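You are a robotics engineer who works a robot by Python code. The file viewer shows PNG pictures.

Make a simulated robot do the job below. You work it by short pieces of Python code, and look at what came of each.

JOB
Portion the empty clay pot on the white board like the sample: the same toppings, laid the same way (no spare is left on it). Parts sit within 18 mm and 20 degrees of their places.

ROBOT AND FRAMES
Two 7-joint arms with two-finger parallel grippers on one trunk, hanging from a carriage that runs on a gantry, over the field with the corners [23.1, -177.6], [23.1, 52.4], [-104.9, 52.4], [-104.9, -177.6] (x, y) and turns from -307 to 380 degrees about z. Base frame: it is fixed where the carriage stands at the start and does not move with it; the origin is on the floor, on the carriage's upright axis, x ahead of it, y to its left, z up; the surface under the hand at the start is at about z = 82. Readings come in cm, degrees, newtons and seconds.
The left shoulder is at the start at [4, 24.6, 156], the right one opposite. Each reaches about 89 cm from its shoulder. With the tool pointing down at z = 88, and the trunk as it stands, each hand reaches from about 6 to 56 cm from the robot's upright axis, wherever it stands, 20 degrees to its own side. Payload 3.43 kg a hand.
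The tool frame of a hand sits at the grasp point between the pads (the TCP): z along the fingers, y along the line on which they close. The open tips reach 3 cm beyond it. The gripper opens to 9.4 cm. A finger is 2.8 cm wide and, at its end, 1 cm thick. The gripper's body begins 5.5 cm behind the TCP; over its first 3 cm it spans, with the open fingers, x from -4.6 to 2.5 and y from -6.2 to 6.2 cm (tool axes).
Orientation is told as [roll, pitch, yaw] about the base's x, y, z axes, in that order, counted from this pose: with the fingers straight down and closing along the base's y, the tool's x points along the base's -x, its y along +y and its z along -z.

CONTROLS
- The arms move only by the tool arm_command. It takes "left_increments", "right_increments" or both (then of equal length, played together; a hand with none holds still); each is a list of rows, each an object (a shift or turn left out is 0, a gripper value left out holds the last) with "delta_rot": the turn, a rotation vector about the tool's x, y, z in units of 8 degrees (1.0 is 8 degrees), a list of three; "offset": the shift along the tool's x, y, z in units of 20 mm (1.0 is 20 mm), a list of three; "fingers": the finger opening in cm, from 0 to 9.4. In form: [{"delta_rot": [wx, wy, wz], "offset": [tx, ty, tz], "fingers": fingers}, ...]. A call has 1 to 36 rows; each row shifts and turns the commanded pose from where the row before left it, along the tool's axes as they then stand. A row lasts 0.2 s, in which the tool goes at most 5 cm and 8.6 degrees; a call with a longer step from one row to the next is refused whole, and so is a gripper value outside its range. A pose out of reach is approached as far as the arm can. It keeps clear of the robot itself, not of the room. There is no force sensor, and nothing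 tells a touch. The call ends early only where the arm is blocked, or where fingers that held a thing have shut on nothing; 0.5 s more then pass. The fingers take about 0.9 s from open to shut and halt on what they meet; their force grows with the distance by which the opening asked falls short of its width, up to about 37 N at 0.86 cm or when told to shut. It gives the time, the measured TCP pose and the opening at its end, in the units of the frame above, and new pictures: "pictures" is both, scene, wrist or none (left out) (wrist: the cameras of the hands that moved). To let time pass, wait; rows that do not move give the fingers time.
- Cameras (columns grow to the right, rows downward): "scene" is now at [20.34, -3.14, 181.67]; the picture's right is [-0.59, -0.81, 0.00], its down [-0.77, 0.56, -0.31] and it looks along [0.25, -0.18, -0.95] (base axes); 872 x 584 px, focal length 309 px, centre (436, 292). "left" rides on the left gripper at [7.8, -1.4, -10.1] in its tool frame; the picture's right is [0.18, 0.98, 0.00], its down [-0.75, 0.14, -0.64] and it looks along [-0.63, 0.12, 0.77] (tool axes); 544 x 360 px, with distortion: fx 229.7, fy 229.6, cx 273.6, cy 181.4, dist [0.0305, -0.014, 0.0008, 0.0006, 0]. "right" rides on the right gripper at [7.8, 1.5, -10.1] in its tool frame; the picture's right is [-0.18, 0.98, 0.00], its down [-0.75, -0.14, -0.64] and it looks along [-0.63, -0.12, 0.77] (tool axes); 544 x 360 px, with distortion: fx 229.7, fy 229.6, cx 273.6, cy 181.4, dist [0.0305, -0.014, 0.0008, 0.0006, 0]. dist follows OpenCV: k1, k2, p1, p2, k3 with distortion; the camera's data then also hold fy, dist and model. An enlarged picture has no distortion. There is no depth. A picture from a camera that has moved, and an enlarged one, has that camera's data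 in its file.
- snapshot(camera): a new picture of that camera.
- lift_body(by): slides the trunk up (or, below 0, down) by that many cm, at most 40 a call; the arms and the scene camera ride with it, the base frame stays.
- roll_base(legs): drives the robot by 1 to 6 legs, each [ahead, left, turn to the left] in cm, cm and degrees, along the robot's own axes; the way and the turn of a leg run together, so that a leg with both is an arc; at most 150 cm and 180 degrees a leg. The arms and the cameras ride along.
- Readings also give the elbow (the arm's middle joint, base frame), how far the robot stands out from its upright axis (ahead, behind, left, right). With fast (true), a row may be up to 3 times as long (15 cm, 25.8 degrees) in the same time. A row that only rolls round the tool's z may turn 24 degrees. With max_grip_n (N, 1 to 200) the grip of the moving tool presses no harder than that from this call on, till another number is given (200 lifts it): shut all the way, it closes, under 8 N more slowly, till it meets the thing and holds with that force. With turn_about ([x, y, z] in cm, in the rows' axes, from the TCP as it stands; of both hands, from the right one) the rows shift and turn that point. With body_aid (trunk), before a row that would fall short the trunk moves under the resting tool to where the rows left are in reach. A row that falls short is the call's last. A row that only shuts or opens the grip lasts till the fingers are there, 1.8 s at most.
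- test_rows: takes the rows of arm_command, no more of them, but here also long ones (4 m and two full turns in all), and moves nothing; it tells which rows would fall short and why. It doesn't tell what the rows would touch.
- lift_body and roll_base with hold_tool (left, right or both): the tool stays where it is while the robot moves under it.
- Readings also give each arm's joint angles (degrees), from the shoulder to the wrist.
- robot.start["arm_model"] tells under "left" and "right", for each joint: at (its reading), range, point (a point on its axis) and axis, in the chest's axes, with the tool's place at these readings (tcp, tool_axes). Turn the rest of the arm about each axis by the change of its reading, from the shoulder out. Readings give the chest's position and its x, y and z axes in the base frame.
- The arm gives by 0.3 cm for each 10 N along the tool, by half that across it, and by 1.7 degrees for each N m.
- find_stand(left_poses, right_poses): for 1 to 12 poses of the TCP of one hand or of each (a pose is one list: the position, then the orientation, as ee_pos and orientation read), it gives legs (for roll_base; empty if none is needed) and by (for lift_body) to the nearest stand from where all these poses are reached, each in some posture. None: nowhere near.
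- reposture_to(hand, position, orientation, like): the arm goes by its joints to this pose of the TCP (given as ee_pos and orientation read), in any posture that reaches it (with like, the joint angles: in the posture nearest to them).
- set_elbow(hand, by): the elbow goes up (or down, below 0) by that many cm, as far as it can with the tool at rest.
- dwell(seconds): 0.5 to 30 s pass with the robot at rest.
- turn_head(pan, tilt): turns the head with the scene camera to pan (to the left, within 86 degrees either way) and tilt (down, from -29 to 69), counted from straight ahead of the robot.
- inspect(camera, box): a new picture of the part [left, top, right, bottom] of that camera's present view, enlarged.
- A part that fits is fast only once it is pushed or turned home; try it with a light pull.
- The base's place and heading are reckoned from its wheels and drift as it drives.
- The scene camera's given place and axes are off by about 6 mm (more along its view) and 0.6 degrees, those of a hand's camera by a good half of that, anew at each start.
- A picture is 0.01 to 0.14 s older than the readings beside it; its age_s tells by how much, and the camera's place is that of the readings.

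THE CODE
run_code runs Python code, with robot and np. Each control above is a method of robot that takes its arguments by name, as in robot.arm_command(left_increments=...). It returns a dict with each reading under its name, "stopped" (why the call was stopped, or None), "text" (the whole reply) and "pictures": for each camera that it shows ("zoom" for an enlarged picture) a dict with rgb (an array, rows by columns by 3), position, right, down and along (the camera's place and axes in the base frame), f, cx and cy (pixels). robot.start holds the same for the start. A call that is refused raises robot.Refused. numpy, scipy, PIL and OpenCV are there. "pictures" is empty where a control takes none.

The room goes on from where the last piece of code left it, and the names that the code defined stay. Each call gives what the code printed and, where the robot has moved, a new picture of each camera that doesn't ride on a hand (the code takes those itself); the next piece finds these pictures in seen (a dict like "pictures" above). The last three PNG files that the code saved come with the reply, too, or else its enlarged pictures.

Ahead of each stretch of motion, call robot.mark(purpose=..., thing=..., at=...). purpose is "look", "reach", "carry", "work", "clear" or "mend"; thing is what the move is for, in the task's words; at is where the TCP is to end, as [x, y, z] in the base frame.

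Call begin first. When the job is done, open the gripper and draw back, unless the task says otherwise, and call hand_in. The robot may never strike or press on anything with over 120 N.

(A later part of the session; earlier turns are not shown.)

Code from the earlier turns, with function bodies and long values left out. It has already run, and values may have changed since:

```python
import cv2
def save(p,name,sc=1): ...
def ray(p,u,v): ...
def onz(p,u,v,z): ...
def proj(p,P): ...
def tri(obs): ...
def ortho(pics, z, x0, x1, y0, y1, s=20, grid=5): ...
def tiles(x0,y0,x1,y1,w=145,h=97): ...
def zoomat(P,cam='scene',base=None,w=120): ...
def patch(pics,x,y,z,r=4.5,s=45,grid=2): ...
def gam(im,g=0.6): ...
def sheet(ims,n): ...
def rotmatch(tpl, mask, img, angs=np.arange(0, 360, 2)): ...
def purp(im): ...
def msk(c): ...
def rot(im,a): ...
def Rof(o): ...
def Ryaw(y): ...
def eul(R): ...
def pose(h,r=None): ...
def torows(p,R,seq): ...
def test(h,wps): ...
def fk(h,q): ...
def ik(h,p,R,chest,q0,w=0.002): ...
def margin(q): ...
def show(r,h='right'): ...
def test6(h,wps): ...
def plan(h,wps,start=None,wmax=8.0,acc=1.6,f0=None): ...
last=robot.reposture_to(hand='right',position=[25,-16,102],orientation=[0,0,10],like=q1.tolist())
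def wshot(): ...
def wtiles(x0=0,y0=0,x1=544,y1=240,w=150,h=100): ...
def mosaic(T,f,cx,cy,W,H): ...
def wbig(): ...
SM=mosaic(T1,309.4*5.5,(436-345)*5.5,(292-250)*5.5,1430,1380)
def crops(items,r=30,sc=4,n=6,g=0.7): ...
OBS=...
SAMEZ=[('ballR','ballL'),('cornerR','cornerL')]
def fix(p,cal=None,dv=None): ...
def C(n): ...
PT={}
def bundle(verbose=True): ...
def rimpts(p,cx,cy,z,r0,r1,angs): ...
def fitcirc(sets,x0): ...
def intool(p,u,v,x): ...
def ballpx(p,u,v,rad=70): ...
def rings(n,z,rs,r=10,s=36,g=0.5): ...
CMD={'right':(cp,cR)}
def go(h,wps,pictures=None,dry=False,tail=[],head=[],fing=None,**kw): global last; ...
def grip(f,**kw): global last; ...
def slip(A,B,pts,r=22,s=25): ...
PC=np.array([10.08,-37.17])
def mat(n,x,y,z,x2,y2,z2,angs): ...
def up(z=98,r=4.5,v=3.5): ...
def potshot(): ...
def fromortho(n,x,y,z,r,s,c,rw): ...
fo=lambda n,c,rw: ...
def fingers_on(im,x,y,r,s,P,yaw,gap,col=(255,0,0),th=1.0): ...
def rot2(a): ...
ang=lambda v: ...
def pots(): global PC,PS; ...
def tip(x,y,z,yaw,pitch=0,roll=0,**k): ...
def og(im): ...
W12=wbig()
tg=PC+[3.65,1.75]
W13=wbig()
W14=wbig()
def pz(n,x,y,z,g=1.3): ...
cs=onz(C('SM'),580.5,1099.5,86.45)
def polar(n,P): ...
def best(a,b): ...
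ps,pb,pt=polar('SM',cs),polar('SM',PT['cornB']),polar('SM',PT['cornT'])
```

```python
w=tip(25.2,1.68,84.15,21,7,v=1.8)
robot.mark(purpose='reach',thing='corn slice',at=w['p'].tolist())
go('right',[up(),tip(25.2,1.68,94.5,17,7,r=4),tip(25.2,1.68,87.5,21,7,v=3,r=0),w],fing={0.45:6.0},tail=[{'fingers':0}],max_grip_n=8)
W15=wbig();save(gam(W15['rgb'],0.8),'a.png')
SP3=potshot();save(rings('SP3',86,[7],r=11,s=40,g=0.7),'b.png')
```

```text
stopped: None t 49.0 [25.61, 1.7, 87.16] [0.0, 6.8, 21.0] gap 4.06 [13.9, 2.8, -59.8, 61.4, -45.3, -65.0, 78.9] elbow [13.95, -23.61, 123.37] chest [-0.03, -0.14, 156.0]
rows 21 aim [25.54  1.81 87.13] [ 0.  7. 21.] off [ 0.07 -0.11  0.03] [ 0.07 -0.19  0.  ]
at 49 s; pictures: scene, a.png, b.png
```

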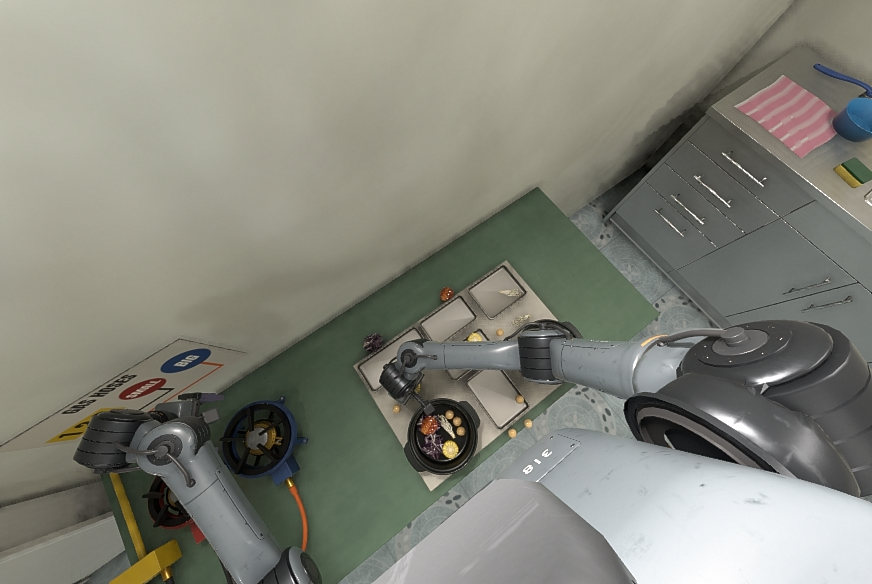

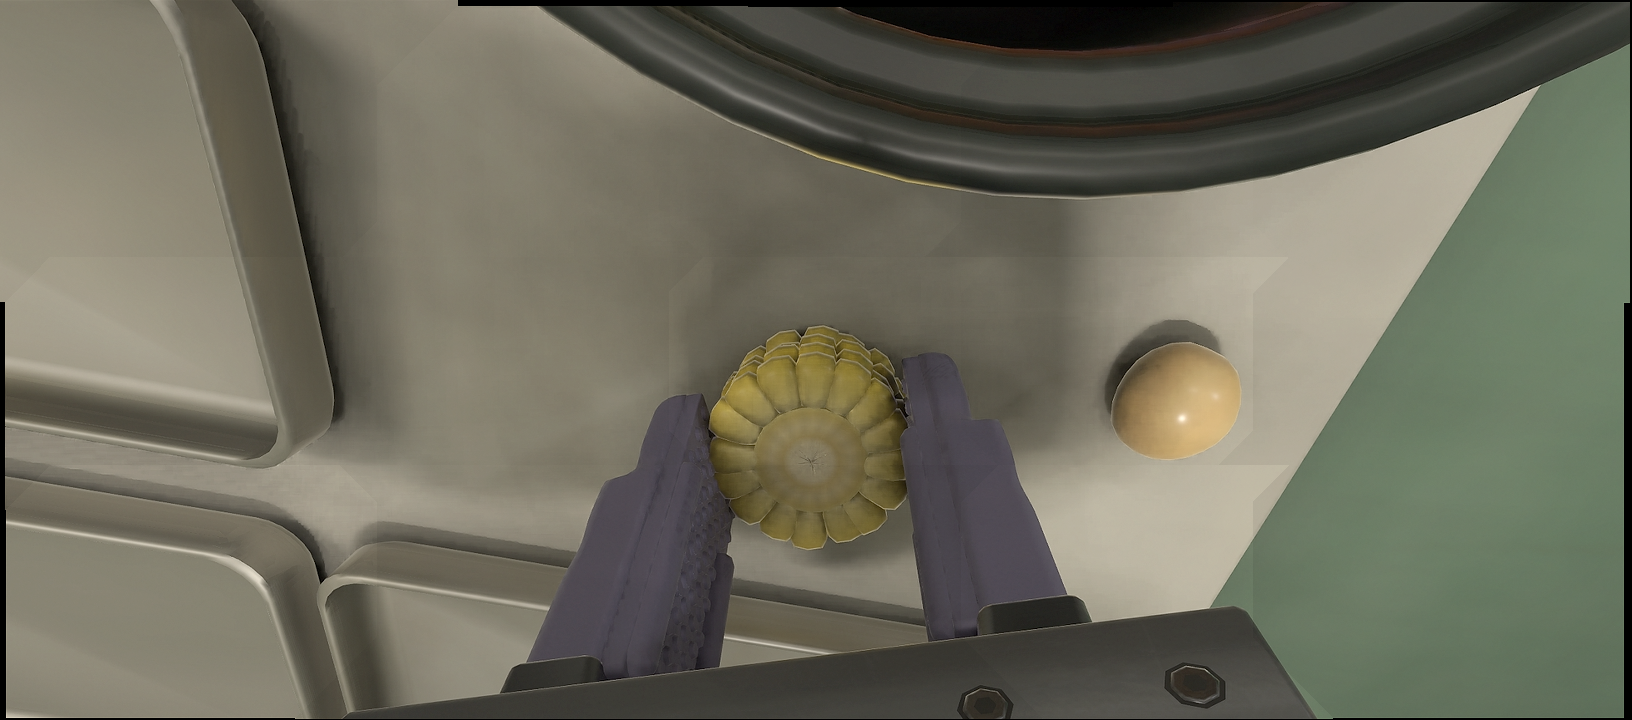

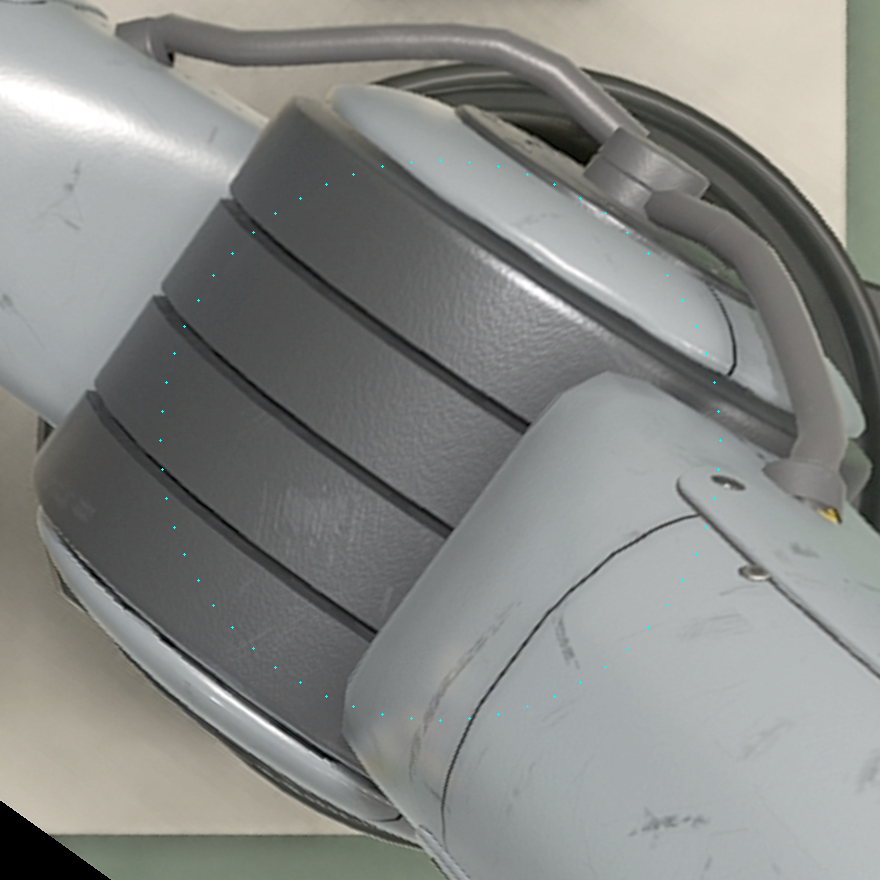

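```python
b=ballpx(W15,1176,400,90);OBS['ballL'].append(('W15',b[0],b[1]));bundle(False);print(PT['ballL'],PT['ballR'],np.sin(b[2])*np.linalg.norm(PT['ballL']-C('W15')['position']));pots()
print('corn in grip',onz(C('W15'),812,461,PT['cornB'][2]))
tg=PC+[-4.72,0.28]
w=tip(tg[0],tg[1],84.15+1.08,14,7,v=1.5)
robot.mark(purpose='carry',thing='corn slice into the clay pot',at=w['p'].tolist())
go('right',[up(98,4),tip(tg[0],tg[1],95,14,7,r=3),tip(tg[0],tg[1],88.5,14,7,v=2.5,r=0),w])
W16=wbig();save(gam(W16['rgb'],0.7),'a.png');print(slip(W15,W16,[(812,461),(770,500),(860,500)]))
```

```text
chi2 109.8 dof 77 scene [-0.25  0.54  0.13 -0.26  0.16  0.27] wrist [-0.09  0.27 -0.21  0.37  0.    0.06] g [0.01 0.14 0.05]
[23.10915785  8.91533665 84.2198342 ] [ 22.99090296 -30.30835255  84.21174776] 1.1811471722012126
(array([ 10.05, -37.13,  90.2 ,   9.54]), np.float64(0.019), [114, 16, 71, 46]) (array([10.1 ,  1.79, 90.28,  9.51]), np.float64(0.013), [114, 22])
corn in grip [25.29870156  1.51430764 85.63061306]
stopped: None t 53.4 [5.66, -36.76, 88.19] [-0.2, 6.8, 14.2] gap 4.05 [-43.7, 39.4, -12.4, 97.3, -29.4, -46.1, 43.4] elbow [-12.09, -45.71, 134.75] chest [-0.04, -0.16, 156.01]
rows 20 aim [  5.68 -36.76  88.21] [-0.  7. 14.] off [-0.02  0.   -0.02] [-0.14 -0.24  0.22]
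[(0.0, 0.0, 0.4), (-0.3, 0.0, 0.85), (0.3, 0.0, 0.68)]
at 53 s; pictures: scene, a.png
```

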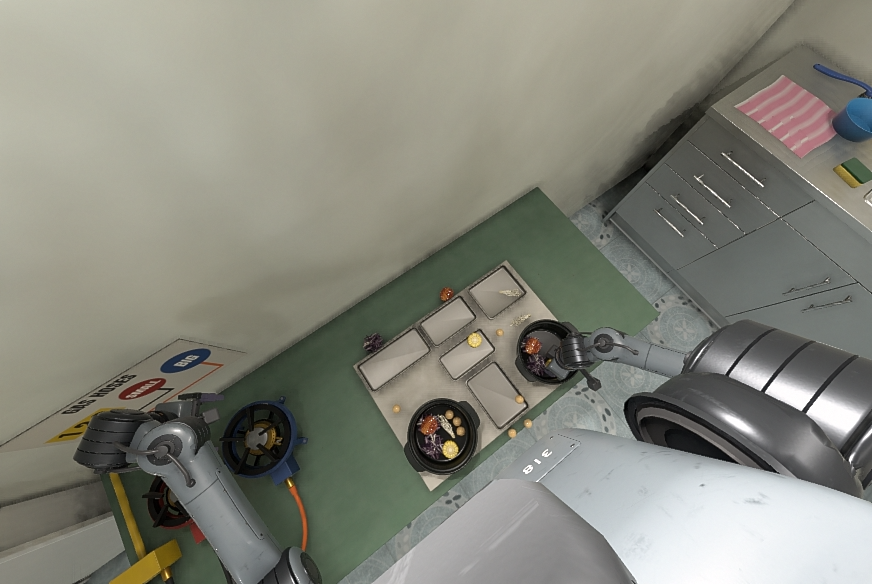

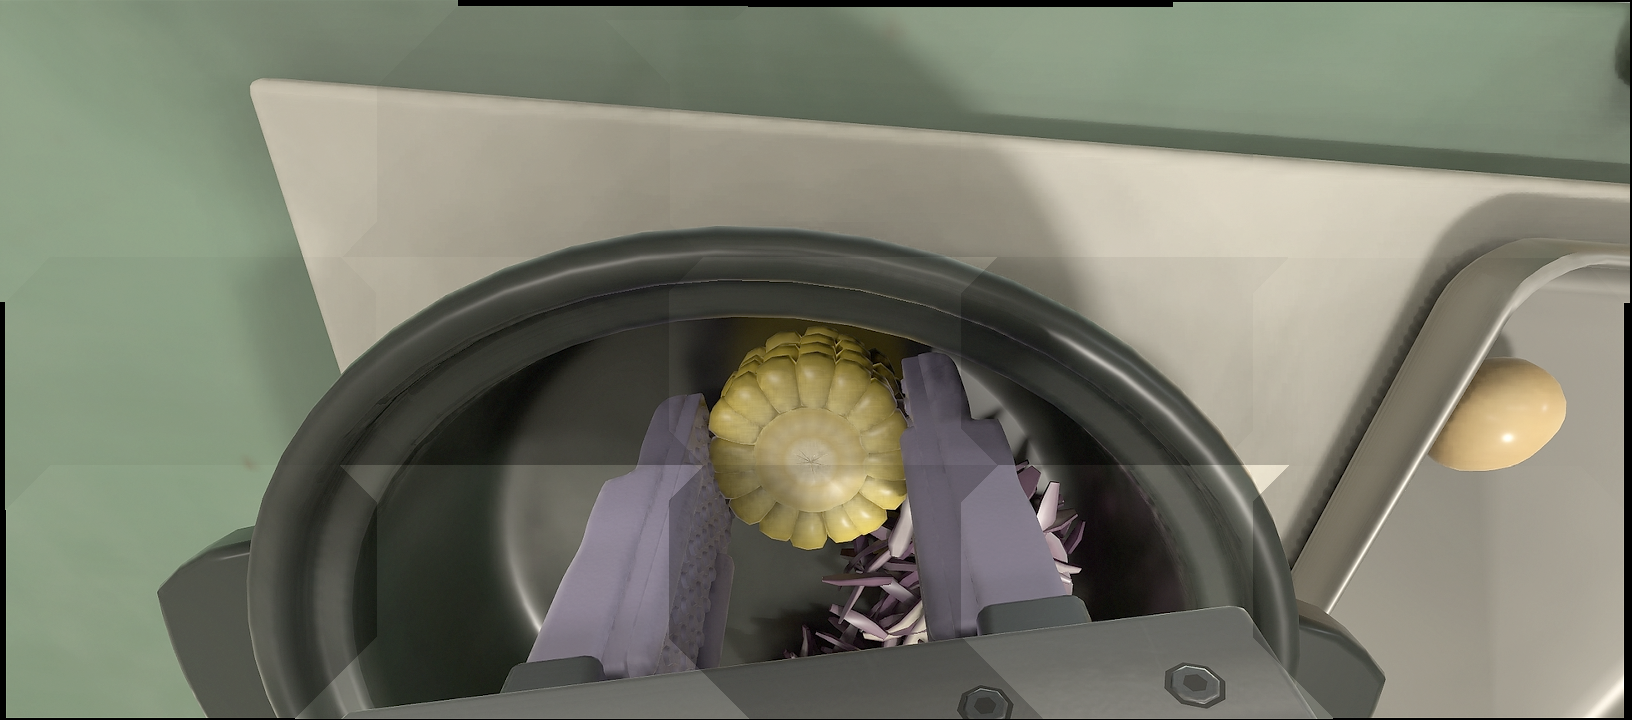

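```python
robot.mark(purpose='clear',thing='corn slice in the clay pot',at=[tg[0],tg[1],98])
grip(4.55)
W17=wbig();print(slip(W16,W17,[(812,461),(770,500),(860,500),(815,390)]))
b=ballpx(W16,1500,415,100);print(b)
OBS['ballT']=[('SM',*ballpx(SM,960,822,35)[:2]),('W16',b[0],b[1])]
OBS['cornerN']=[('SM',1352,602),('W16',252,82)];SAMEZ.append(('cornerN','cornerR'));OBS['h1'].append(('W16',1385,677))
bundle();pots()
print(np.sin(b[2])*np.linalg.norm(PT['ballT']-C('W16')['position']))
for u,v in [(575,904),(617,942),(638,996)]:
    q=ballpx(SM,u,v,28);print('sample ball',(onz(C('SM'),q[0],q[1],85.35)[:2]-PS).round(2))
for u,v in [(919,1007),(1006,952)]:
    q=ballpx(SM,u,v,32);print('table ball',(onz(C('SM'),q[0],q[1],83.15)).round(2))
P=PT['ballT']
save(sheet([fingers_on(gam(patch([C(n)],P[0],P[1],z,r=5,s=45,grid=1),0.9).copy(),P[0],P[1],5,45,[P[0],P[1]+0.5],-90,3.2) for n,z in (('SM',84.8),('W16',84.8))],2),'a.png')
```

```text
stopped: None t 54.0 [5.69, -36.74, 88.18] [0.0, 7.2, 14.4] gap 4.54 [-43.4, 39.3, -12.0, 97.0, -30.7, -46.0, 43.9] elbow [-12.11, -45.49, 134.62] chest [-0.03, -0.14, 156.0]
[(0.0, 0.0, 0.77), (0.3, 0.3, 0.94), (0.3, 0.3, 0.97), (0.3, 0.0, 0.97)]
(np.float64(1483.7), np.float64(414.8), np.float64(0.05703002715860873))
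chi2 114.8 dof 82 scene [-0.27  0.56  0.13 -0.26  0.15  0.22] wrist [-0.1   0.28 -0.21  0.41  0.03  0.06] g [0.01 0.14 0.05]
cornT [ 25.57 -22.01  86.23] [0.04 0.05 0.14]
cornB [25.25  1.68 85.63] [0.04 0.04 0.12]
ballR [ 22.98 -30.31  84.22] [0.05 0.04 0.12]
ballL [23.11  8.92 84.22] [0.05 0.05 0.12]
enokiBtip [ 22.7  -34.98  83.43] [0.05 0.06 0.15]
enokiTroot [ 33.71 -38.92  84.09] [0.06 0.06 0.12]
cornerR [ 41.42 -48.57  83.18] [0.07 0.08 0.13]
cornerL [41.43 13.1  83.19] [0.06 0.04 0.13]
Bout [33.62  3.58 85.07] [0.05 0.04 0.13]
Bin [35.85  8.07 85.46] [0.05 0.04 0.13]
Btip [37.41  4.92 85.42] [0.05 0.04 0.13]
h1 [  6.9  -26.59  90.12] [0.03 0.04 0.11]
h2 [ 13.27 -26.59  90.13] [0.04 0.03 0.11]
Ain [ 44.91 -12.93  83.87] [0.06 0.04 0.15]
Aout [ 47.37 -17.26  83.57] [0.08 0.04 0.17]
Atip [ 48.37 -13.34  83.93] [0.07 0.04 0.15]
ballT [  4.02 -22.28  84.55] [0.04 0.05 0.12]
cornerN [ -0.31 -48.43  83.18] [0.06 0.08 0.13]
(array([ 10.04, -37.11,  90.21,   9.53]), np.float64(0.017), [114, 16, 71, 46]) (array([10.1 ,  1.81, 90.27,  9.51]), np.float64(0.012), [114, 22])
1.1999401120614943
sample ball [ 2.69 -4.65]
sample ball [-0.04 -5.32]
sample ball [-2.77 -4.66]
table ball [ -2.09 -14.71  83.15]
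table ball [ -2.79 -20.18  83.15]
at 54 s; pictures: scene, a.png
```

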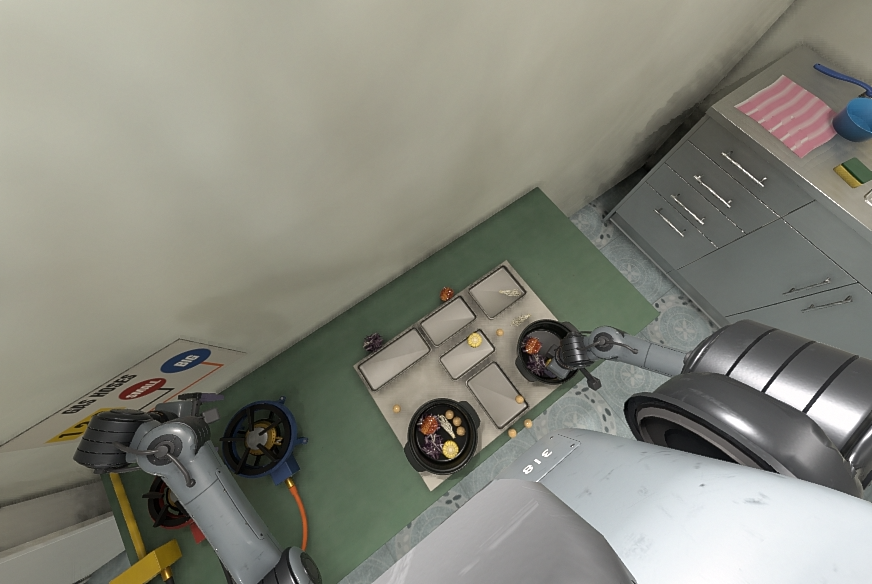

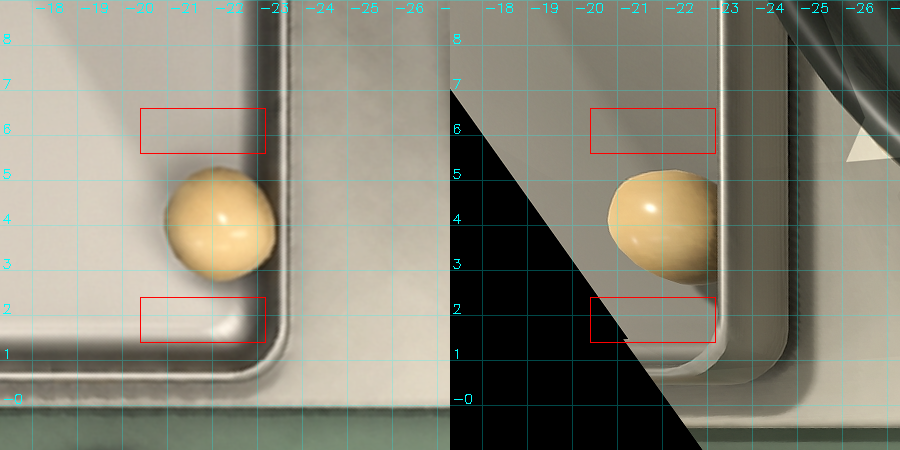

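```python
P=PT['ballT'];w=tip(P[0],P[1]+0.5,84.02,90,v=1.3)
robot.mark(purpose='reach',thing='ball in the near tray',at=w['p'].tolist())
go('right',[up(97.5,3.5),tip(P[0],P[1]+0.5,94.5,78,r=3),tip(P[0],P[1]+0.5,88,90,v=2.5,r=0),w],fing={0.5:3.1},tail=[{'fingers':0}],max_grip_n=8)
W18=wbig();save(gam(W18['rgb'],0.8),'a.png')
SP3=potshot();save(rings('SP3',86,[7],r=11,s=40,g=0.7),'b.png')
```

```text
stopped: None t 59.6 [4.08, -21.81, 87.0] [0.1, 0.0, 90.1] gap 2.23 [-26.9, 42.2, -55.1, 99.4, 2.5, -50.7, -27.0] elbow [-6.42, -45.47, 131.38] chest [-0.03, -0.14, 156.0]
rows 20 aim [  4.02 -21.78  87.02] [ 0.  0. 90.] off [ 0.06 -0.03 -0.02] [-0.   0.1  0.1]
at 60 s; pictures: scene, a.png, b.png
```

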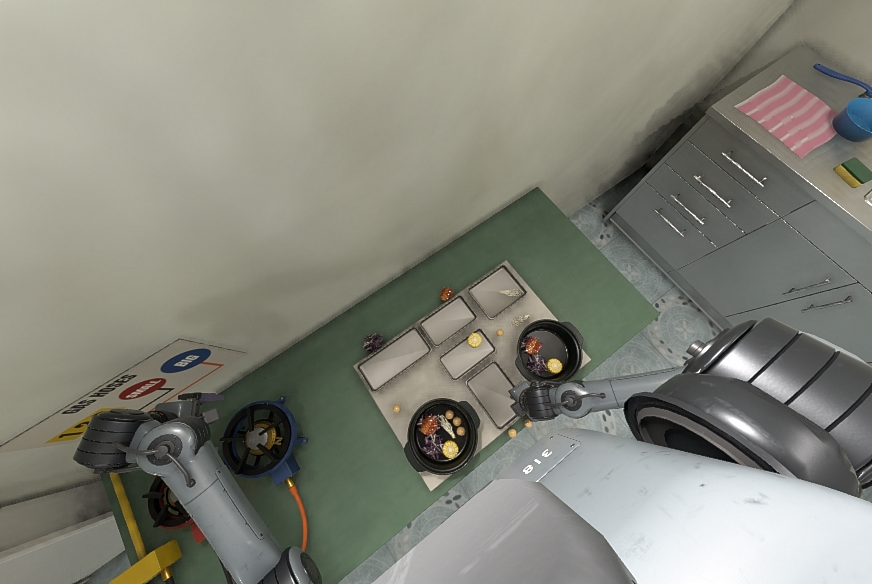

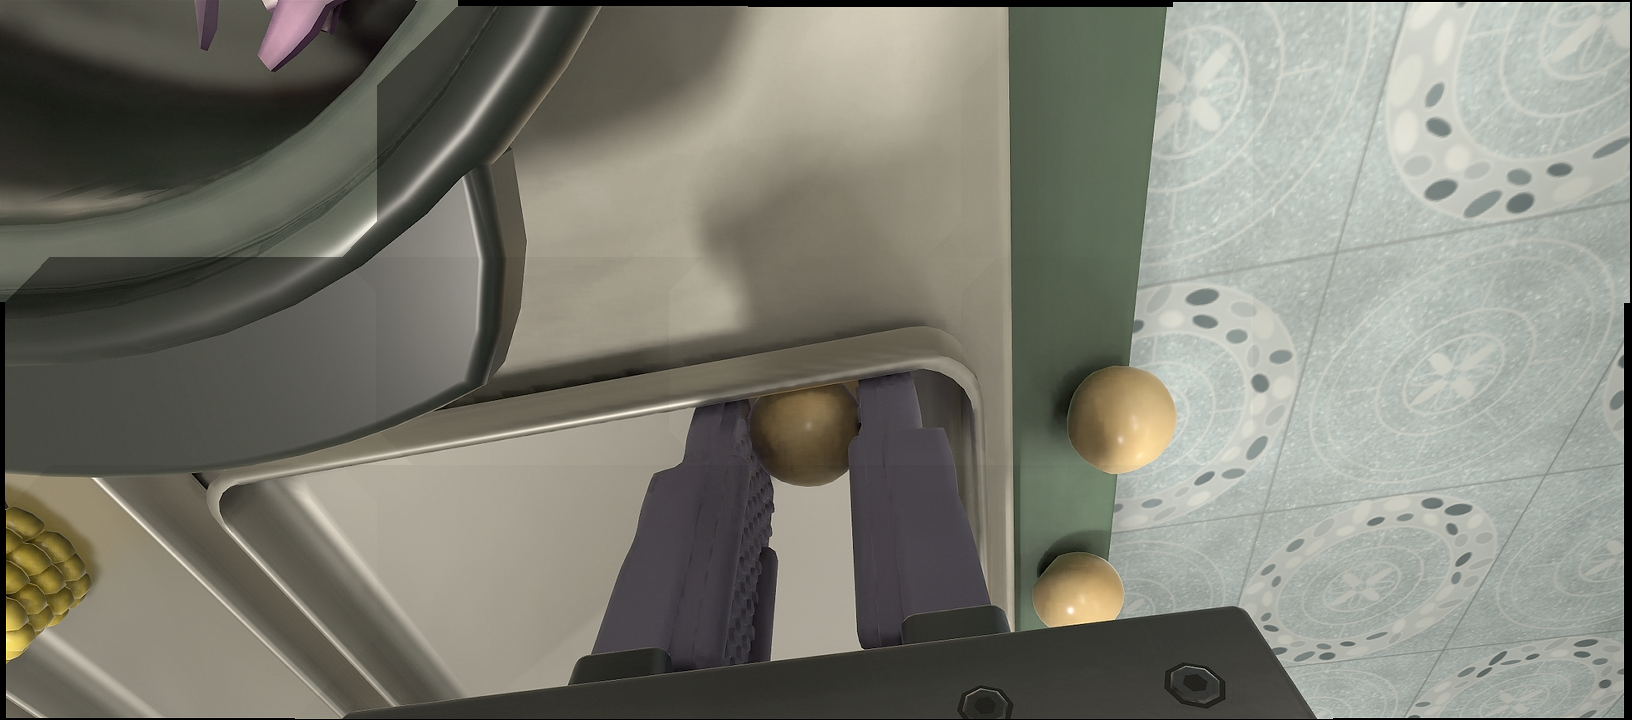

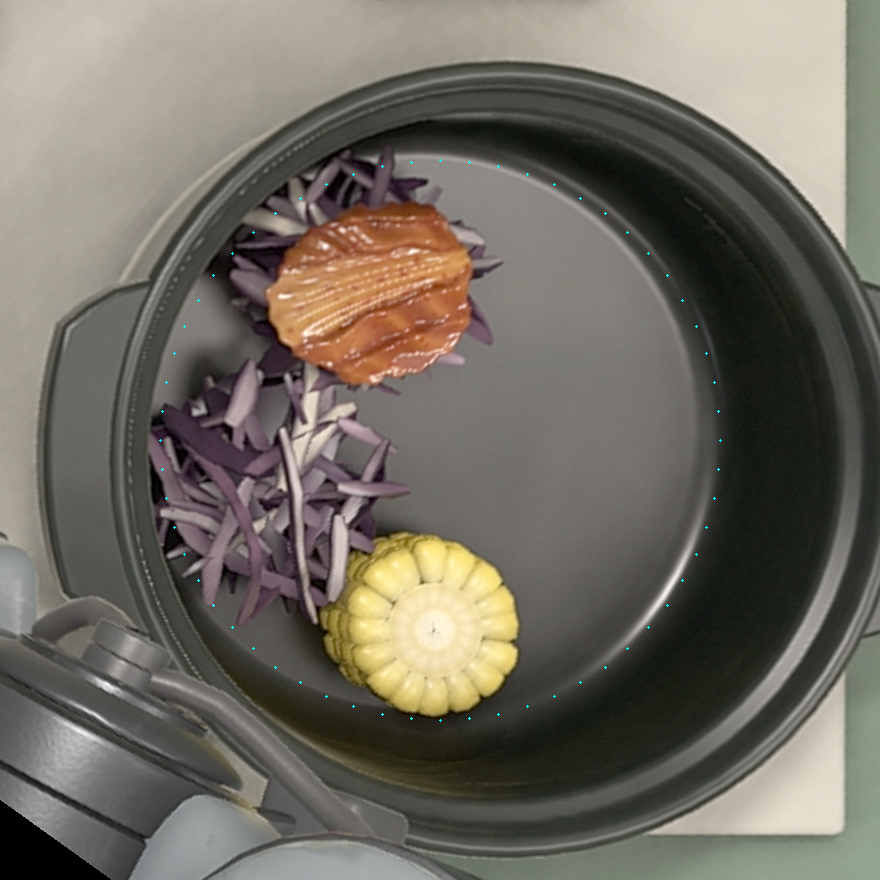

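```python
o,d=ray(C('W18'),805,434);B=o+d*(PT['ballT'][1]-o[1])/d[1];print('ball',B)
t,R=CMD['right'];bt_=R.T@(B-t);bt_[1]=0;print(bt_)
def held(X,off,yaw,pitch=0,roll=0,**k):
    R=Rof([roll,pitch,yaw]);return dict(p=np.array(X,float)-R@np.array(off),R=R,**k)
tg=PC+[-2.9,-4.68]
w=held([*tg,85.3],bt_,75,v=1.2)
robot.mark(purpose='carry',thing='first ball into the clay pot',at=w['p'].tolist())
go('right',[up(97.5,4),held([*tg,95],bt_,75,r=3),held([*tg,88.5],bt_,75,v=2.5,r=0),w])
W19=wbig();save(gam(W19['rgb'],0.7),'a.png');print(ballpx(W18,805,434,58),ballpx(W19,805,434,58))
```

```text
ball [  4.10197903 -22.28354782  84.92488371]
[0.5        0.         2.09511629]
stopped: None t 62.9 [7.35, -41.27, 87.6] [-0.2, -0.2, 75.4] gap 2.24 [-32.6, 59.5, -38.3, 93.7, -15.4, -28.7, -2.0] elbow [-4.16, -52.75, 138.77] chest [-0.03, -0.16, 156.02]
rows 15 aim [  7.27 -41.31  87.4 ] [ 0.  0. 75.] off [0.08 0.04 0.2 ] [ 0.14 -0.24  0.4 ]
(np.float64(805.8), np.float64(430.6), np.float64(0.07572510755643859)) (np.float64(805.0), np.float64(441.5), np.float64(0.06555250971666575))
at 63 s; pictures: scene, a.png
```

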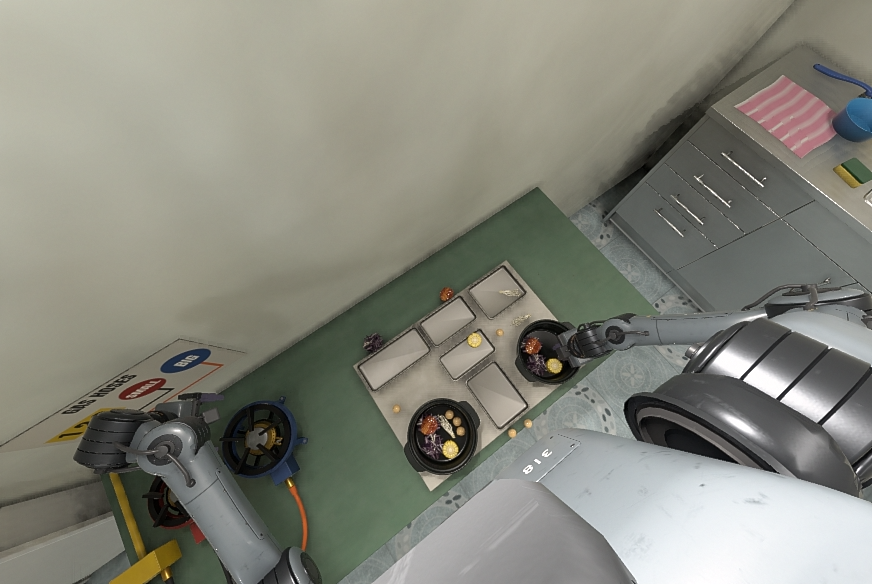

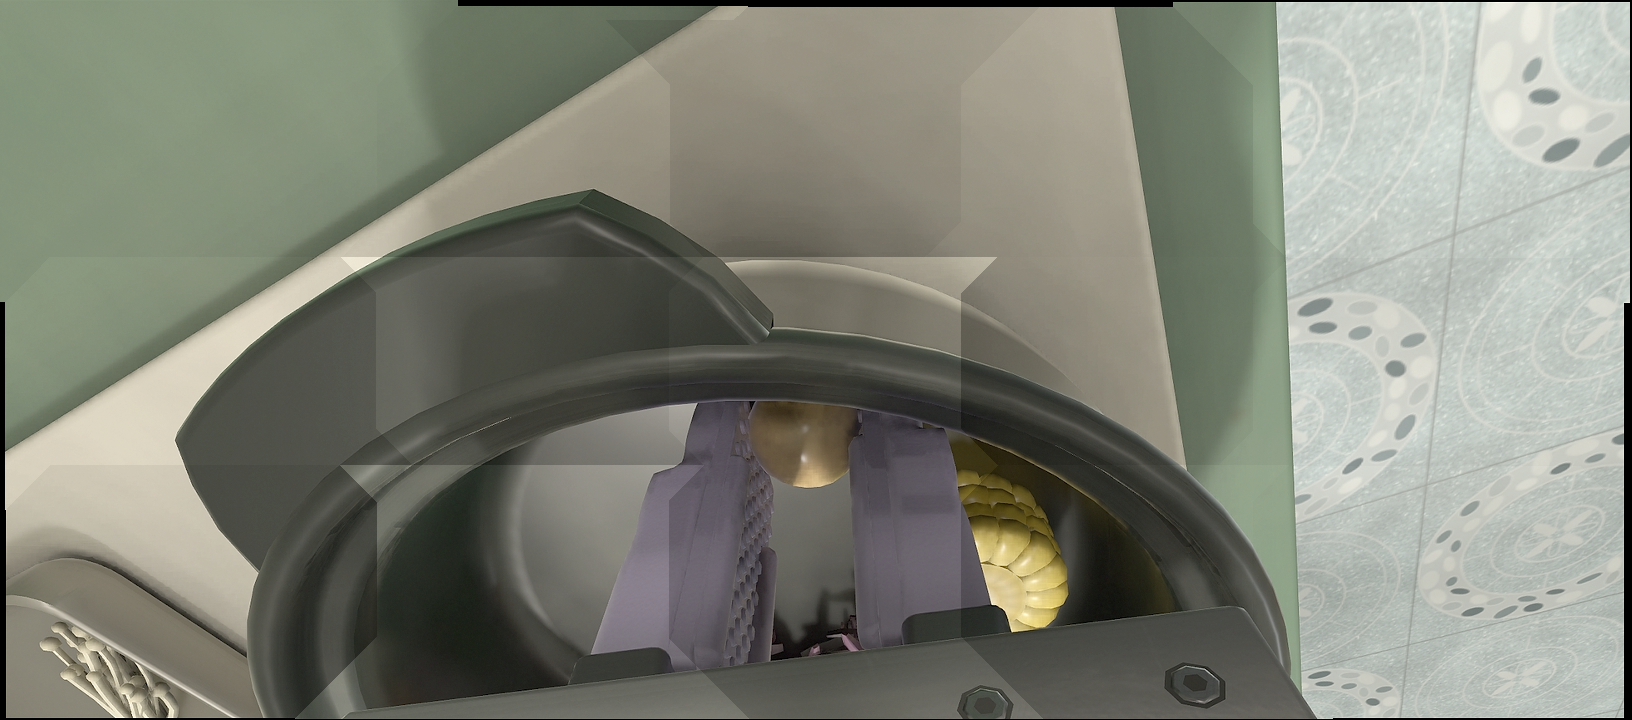

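```python
def release(f,dz=0.0):
    global last
    p,R=CMD['right'];rows=torows(p,R,[(p+[0,0,dz],R,f)])+[{'fingers':f}]
    last=robot.arm_command(right_increments=rows);CMD['right']=(p+[0,0,dz],R);show(last)
robot.mark(purpose='clear',thing='first ball in the clay pot',at=[w['p'][0],w['p'][1],97.5])
release(2.9,0.2)
W20=wbig();save(gam(W20['rgb'][250:720,400:1200],0.7),'c.png')
P=PT['ballR'];w=tip(P[0],P[1],83.6,15,v=1.3)
robot.mark(purpose='reach',thing='ball beside the clay pot',at=w['p'].tolist())
p=CMD['right'][0]
go('right',[dict(p=p+[0,0,2.5],v=1.5,r=0),up(97.5,3.5),tip(P[0],P[1],94.5,20,r=3),tip(P[0],P[1],88,15,v=2.5,r=0),w],fing={0.5:3.8},tail=[{'fingers':0}],max_grip_n=8)
W21=wbig();save(gam(W21['rgb'],0.8),'a.png')
SP4=potshot();save(rings('SP4',85.4,[7],r=11,s=40,g=0.7),'b.png')
```

```text
stopped: None t 63.6 [7.34, -41.28, 87.59] [-0.1, -0.1, 74.9] gap 2.94 [-32.7, 59.5, -38.2, 93.7, -15.4, -28.8, -1.6] elbow [-4.16, -52.75, 138.77] chest [-0.03, -0.14, 155.99]
stopped: None t 69.1 [22.96, -30.33, 86.63] [-0.2, -0.1, 15.1] gap 2.25 [-12.1, 39.0, -32.7, 87.1, -36.1, -47.1, 57.4] elbow [0.86, -44.46, 128.65] chest [-0.03, -0.14, 156.0]
rows 19 aim [ 22.98 -30.31  86.6 ] [ 0.  0. 15.] off [-0.02 -0.02  0.03] [-0.17 -0.15  0.1 ]
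at 69 s; pictures: scene, c.png, a.png, b.png
```

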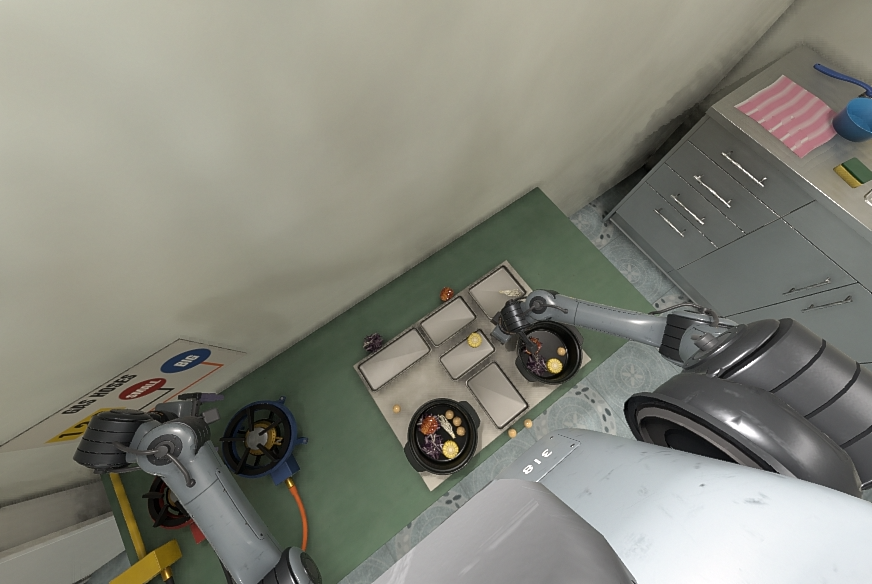

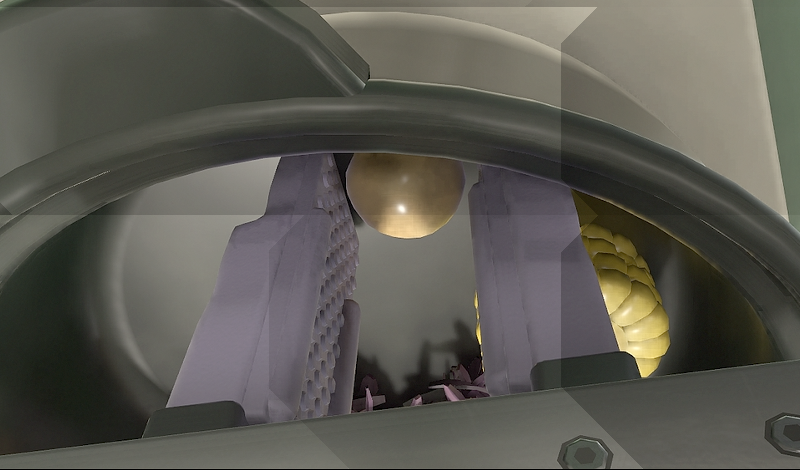

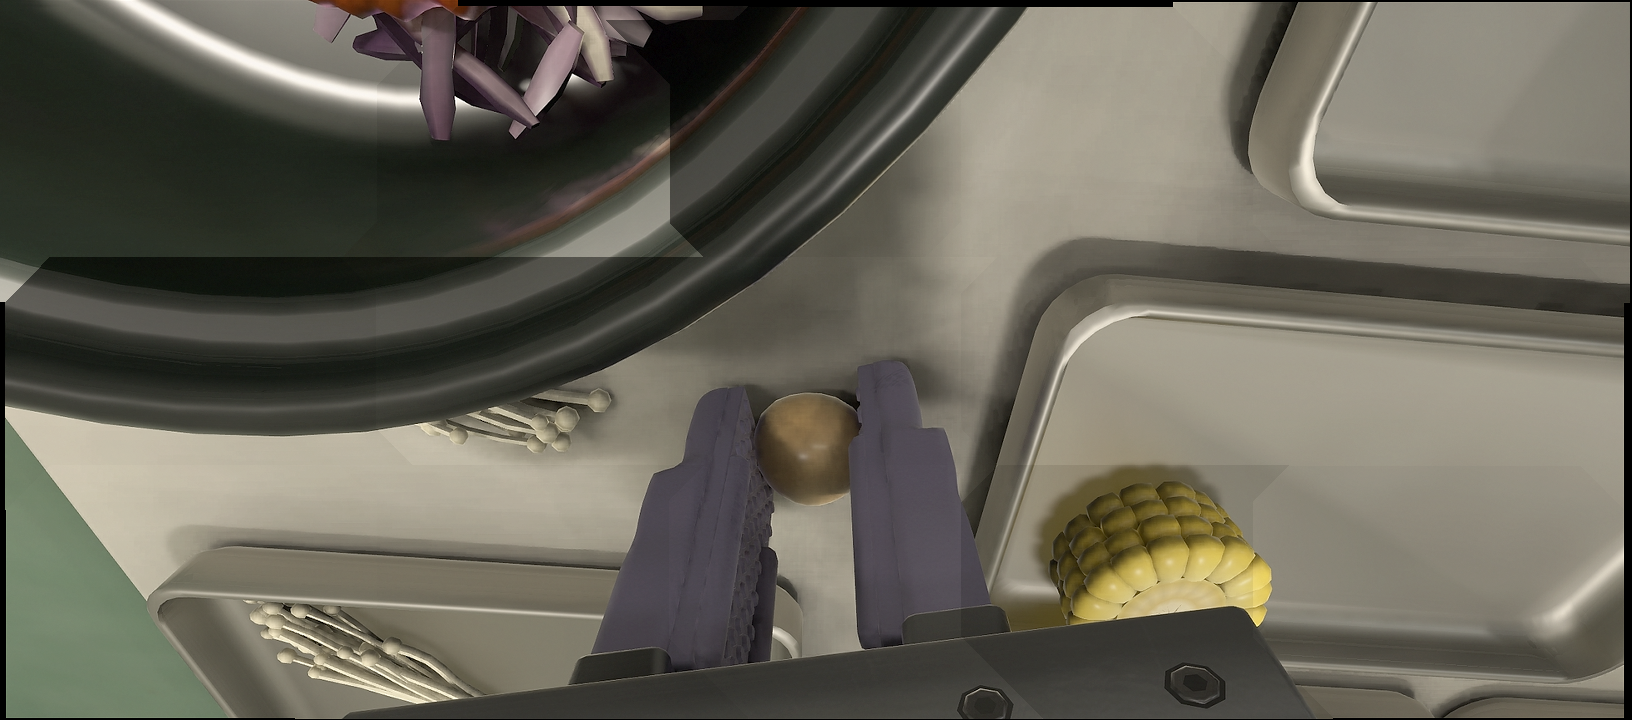

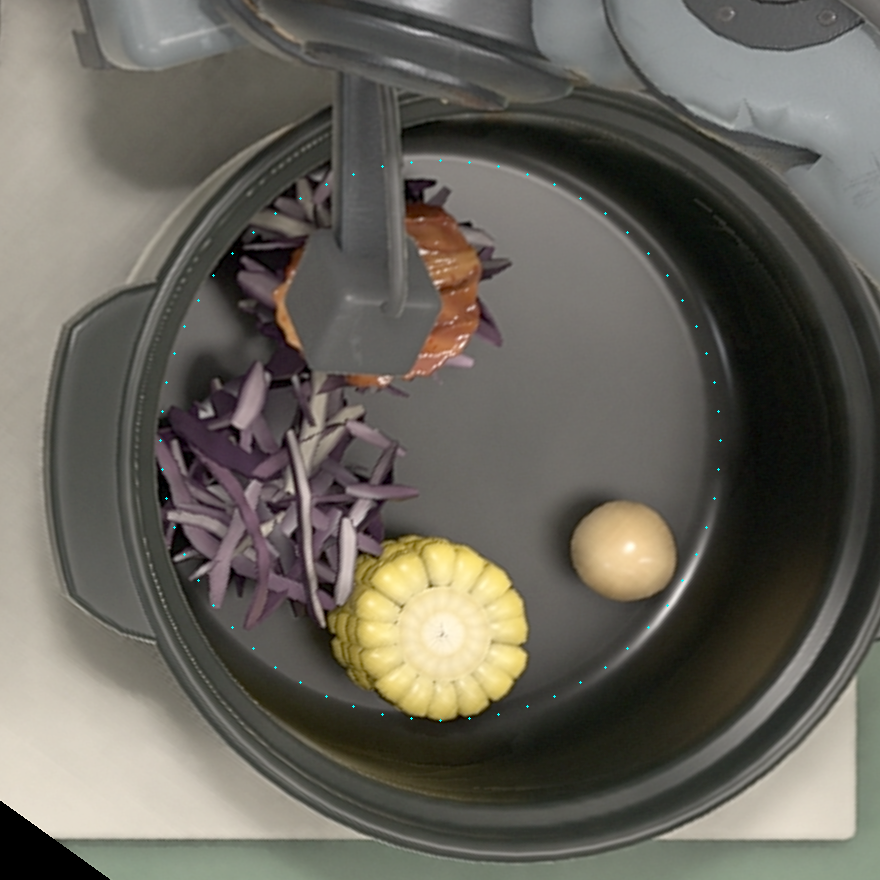

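```python
tg=PC+[2.82,-4.7]
w=tip(*tg,84.73,-60,v=1.2)
robot.mark(purpose='carry',thing='second ball into the clay pot',at=w['p'].tolist())
go('right',[up(97.5,3.5),tip(*tg,94.5,-55,r=3),tip(*tg,88,-60,v=2.5,r=0),w],tail=[{},{'fingers':2.9}])
W22=wbig();save(gam(W22['rgb'],0.7),'a.png')
OBS['enokiBtip'].append(('W21',599,400));bundle(False);print(PT['enokiBtip']);pots()
save(gam(sheet([patch([C('SM')],10.8,-0.35,84.9,r=5,s=50,grid=1),patch([C('SM')],22.4,-38.6,83.75,r=5,s=50,grid=1),patch([C('W1')],22.4,-38.6,83.75,r=5,s=50,grid=1)],3),0.9),'b.png')
```

```text
stopped: None t 74.0 [12.97, -41.66, 87.65] [0.1, -0.3, -59.9] gap 2.94 [-38.6, 36.3, -2.0, 90.6, -34.5, -39.5, 109.8] elbow [-10.68, -44.39, 132.62] chest [-0.03, -0.14, 155.94]
rows 22 aim [ 12.86 -41.81  87.73] [  0.   0. -60.] off [ 0.11  0.15 -0.08] [-0.21 -0.24  0.1 ]
chi2 116.5 dof 84 scene [-0.27  0.56  0.14 -0.26  0.14  0.23] wrist [-0.1   0.29 -0.2   0.42  0.02  0.06] g [0.01 0.14 0.05]
[ 22.71644829 -35.00796149  83.42482258]
(array([ 10.05, -37.13,  90.2 ,   9.53]), np.float64(0.018), [114, 16, 71, 46]) (array([10.1 ,  1.8 , 90.26,  9.52]), np.float64(0.012), [114, 22])
at 74 s; pictures: scene, a.png, b.png
```

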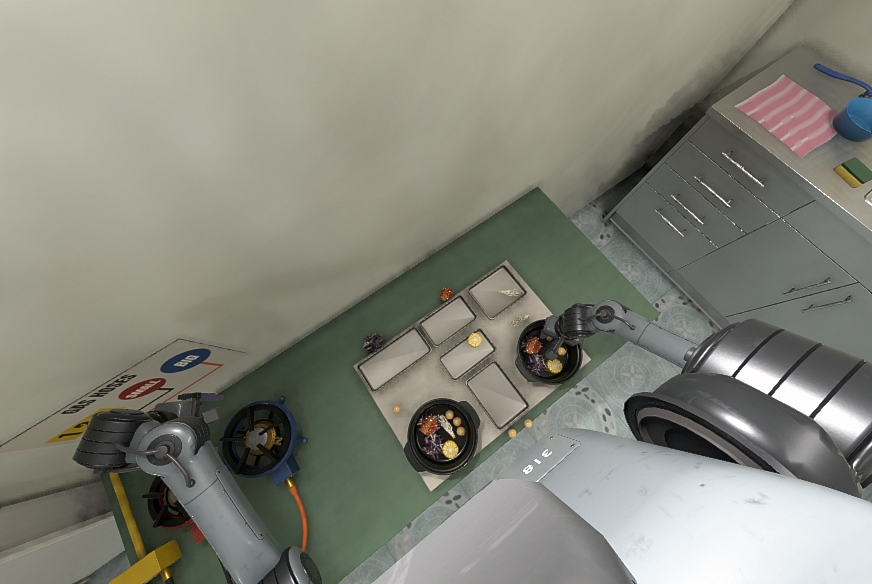

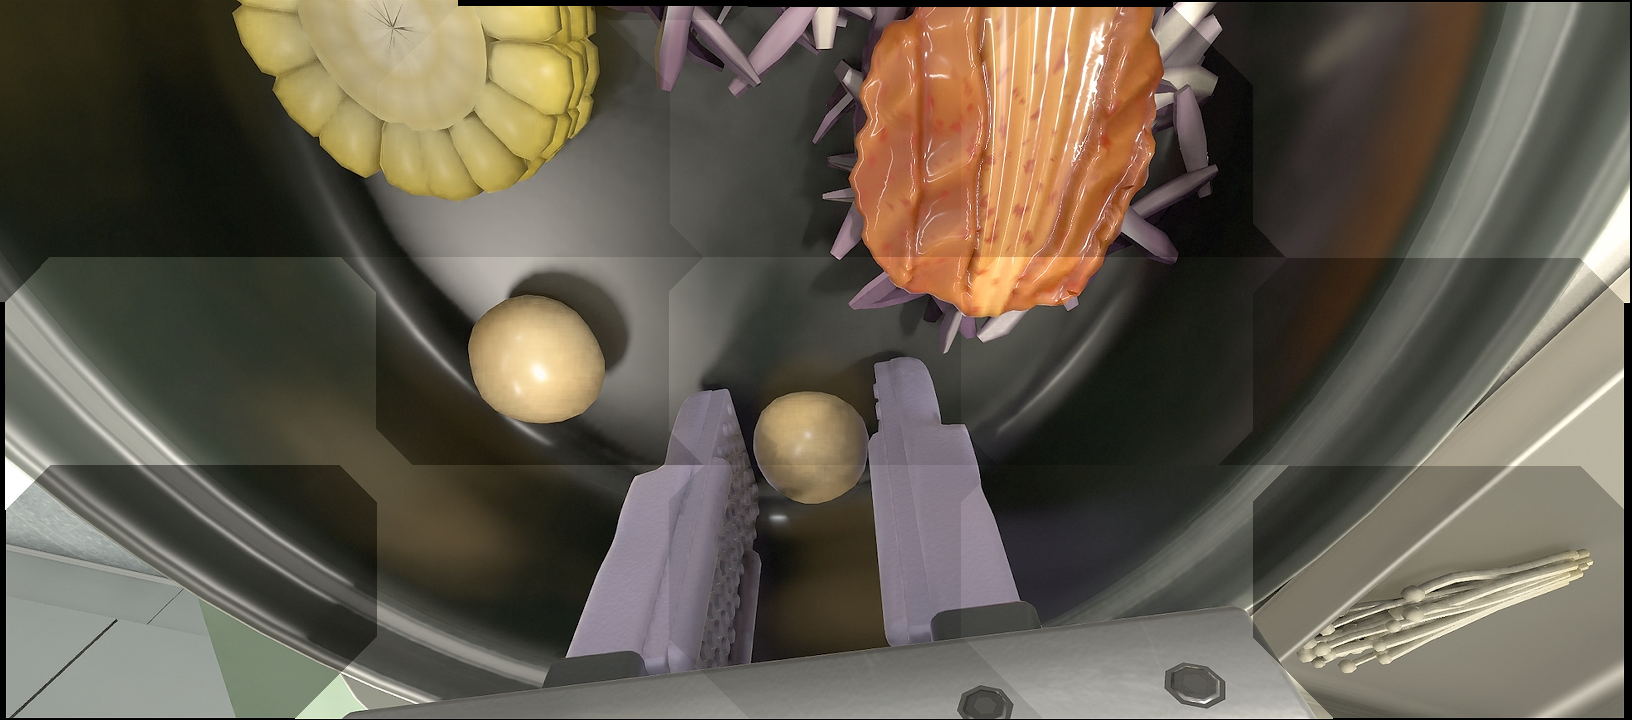

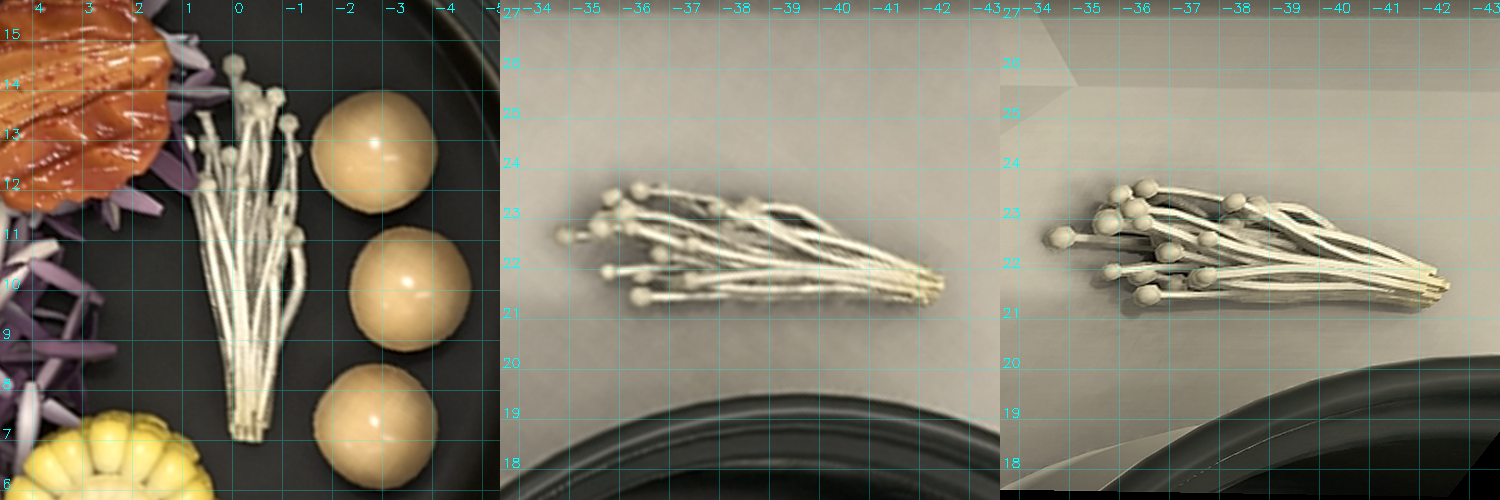

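```python
print('last ball in tool',intool(W21,810,448.5,0))
q=ballpx(W22,537,359,80);b3=onz(C('W22'),q[0],q[1],85.35);b1=onz(C('W22'),810.5,447.5,85.35);print(b3[:2]-PC,b1[:2]-PC)
P=PT['ballL'];off=[0,0,2.52]
w=held(P,off,-10,0,-8,v=1.3)
robot.mark(purpose='reach',thing='third ball',at=w['p'].tolist())
p=CMD['right'][0]
go('right',[dict(p=p+[0,0,2.5],v=1.5,r=0),up(97.8,3.5),held([P[0],P[1],95.3],off,-10,0,-8,r=3),held([P[0],P[1],88.5],off,-10,0,-8,v=2.5,r=0),w],fing={0.5:3.4},tail=[{'fingers':0}],max_grip_n=8)
W23=wbig();save(gam(W23['rgb'],0.8),'a.png')
```

```text
last ball in tool [ 0.         -0.08462132  2.23827065]
[-2.79182435 -4.58584862] [ 2.91859724 -4.68865168]
24 right hand would fall short: row 23 (row 23: the arm would meet the robot's body; short by 0.6 cm and 0.0 degrees; the last pose is in reach with the trunk moved by -5.0 cm; with body_aid the robot looks for a place from which the rows are in reach)
Traceback (most recent call last):
  File "code47", line 7, in <module>
    go('right',[dict(p=p+[0,0,2.5],v=1.5,r=0),up(97.8,3.5),held([P[0],P[1],95.3],off,-10,0,-8,r=3),held([P[0],P[1],88.5],off,-10,0,-8,v=2.5,r=0),w],fing={0.5:3.4},tail=[{'fingers':0}],max_grip_n=8)
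    ~~^^^^^^^^^^^^^^^^^^^^^^^^^^^^^^^^^^^^^^^^^^^^^^^^^^^^^^^^^^^^^^^^^^^^^^^^^^^^^^^^^^^^^^^^^^^^^^^^^^^^^^^^^^^^^^^^^^^^^^^^^^^^^^^^^^^^^^^^^^^^^^^^^^^^^^^^^^^^^^^^^^^^^^^^^^^^^^^^^^^^^^^^^^^^^^^
  File "code26", line 14, in go
    raise RuntimeError('not in reach')
RuntimeError: not in reach
at 74 s; pictures: scene
```

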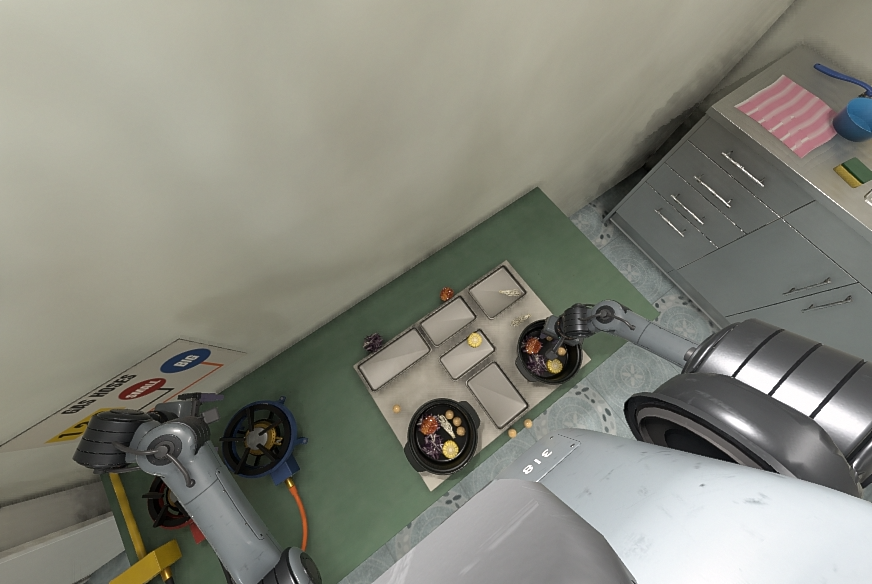

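```python
def toL(yw,ro,**k):
    w=held(P,off,yw,0,ro,v=1.3)
    return go('right',[dict(p=p+[0,0,2.5],v=1.5,r=0),up(97.8,3.5),held([P[0],P[1],95.3],off,yw,0,ro,r=3),held([P[0],P[1],88.5],off,yw,0,ro,v=2.5,r=0),w],**k)
for yw,ro in [(-20,0),(0,0),(0,-4),(0,-8),(15,-8),(30,-8)]:
    print(yw,ro,end=' ');toL(yw,ro,dry=1)
```

```text
-20 0 23 every row is in reach
0 0 23 every row is in reach
0 -4 23 every row is in reach
0 -8 23 every row is in reach
15 -8 23 every row is in reach
30 -8 23 every row is in reach
at 74 s; pictures: scene
```

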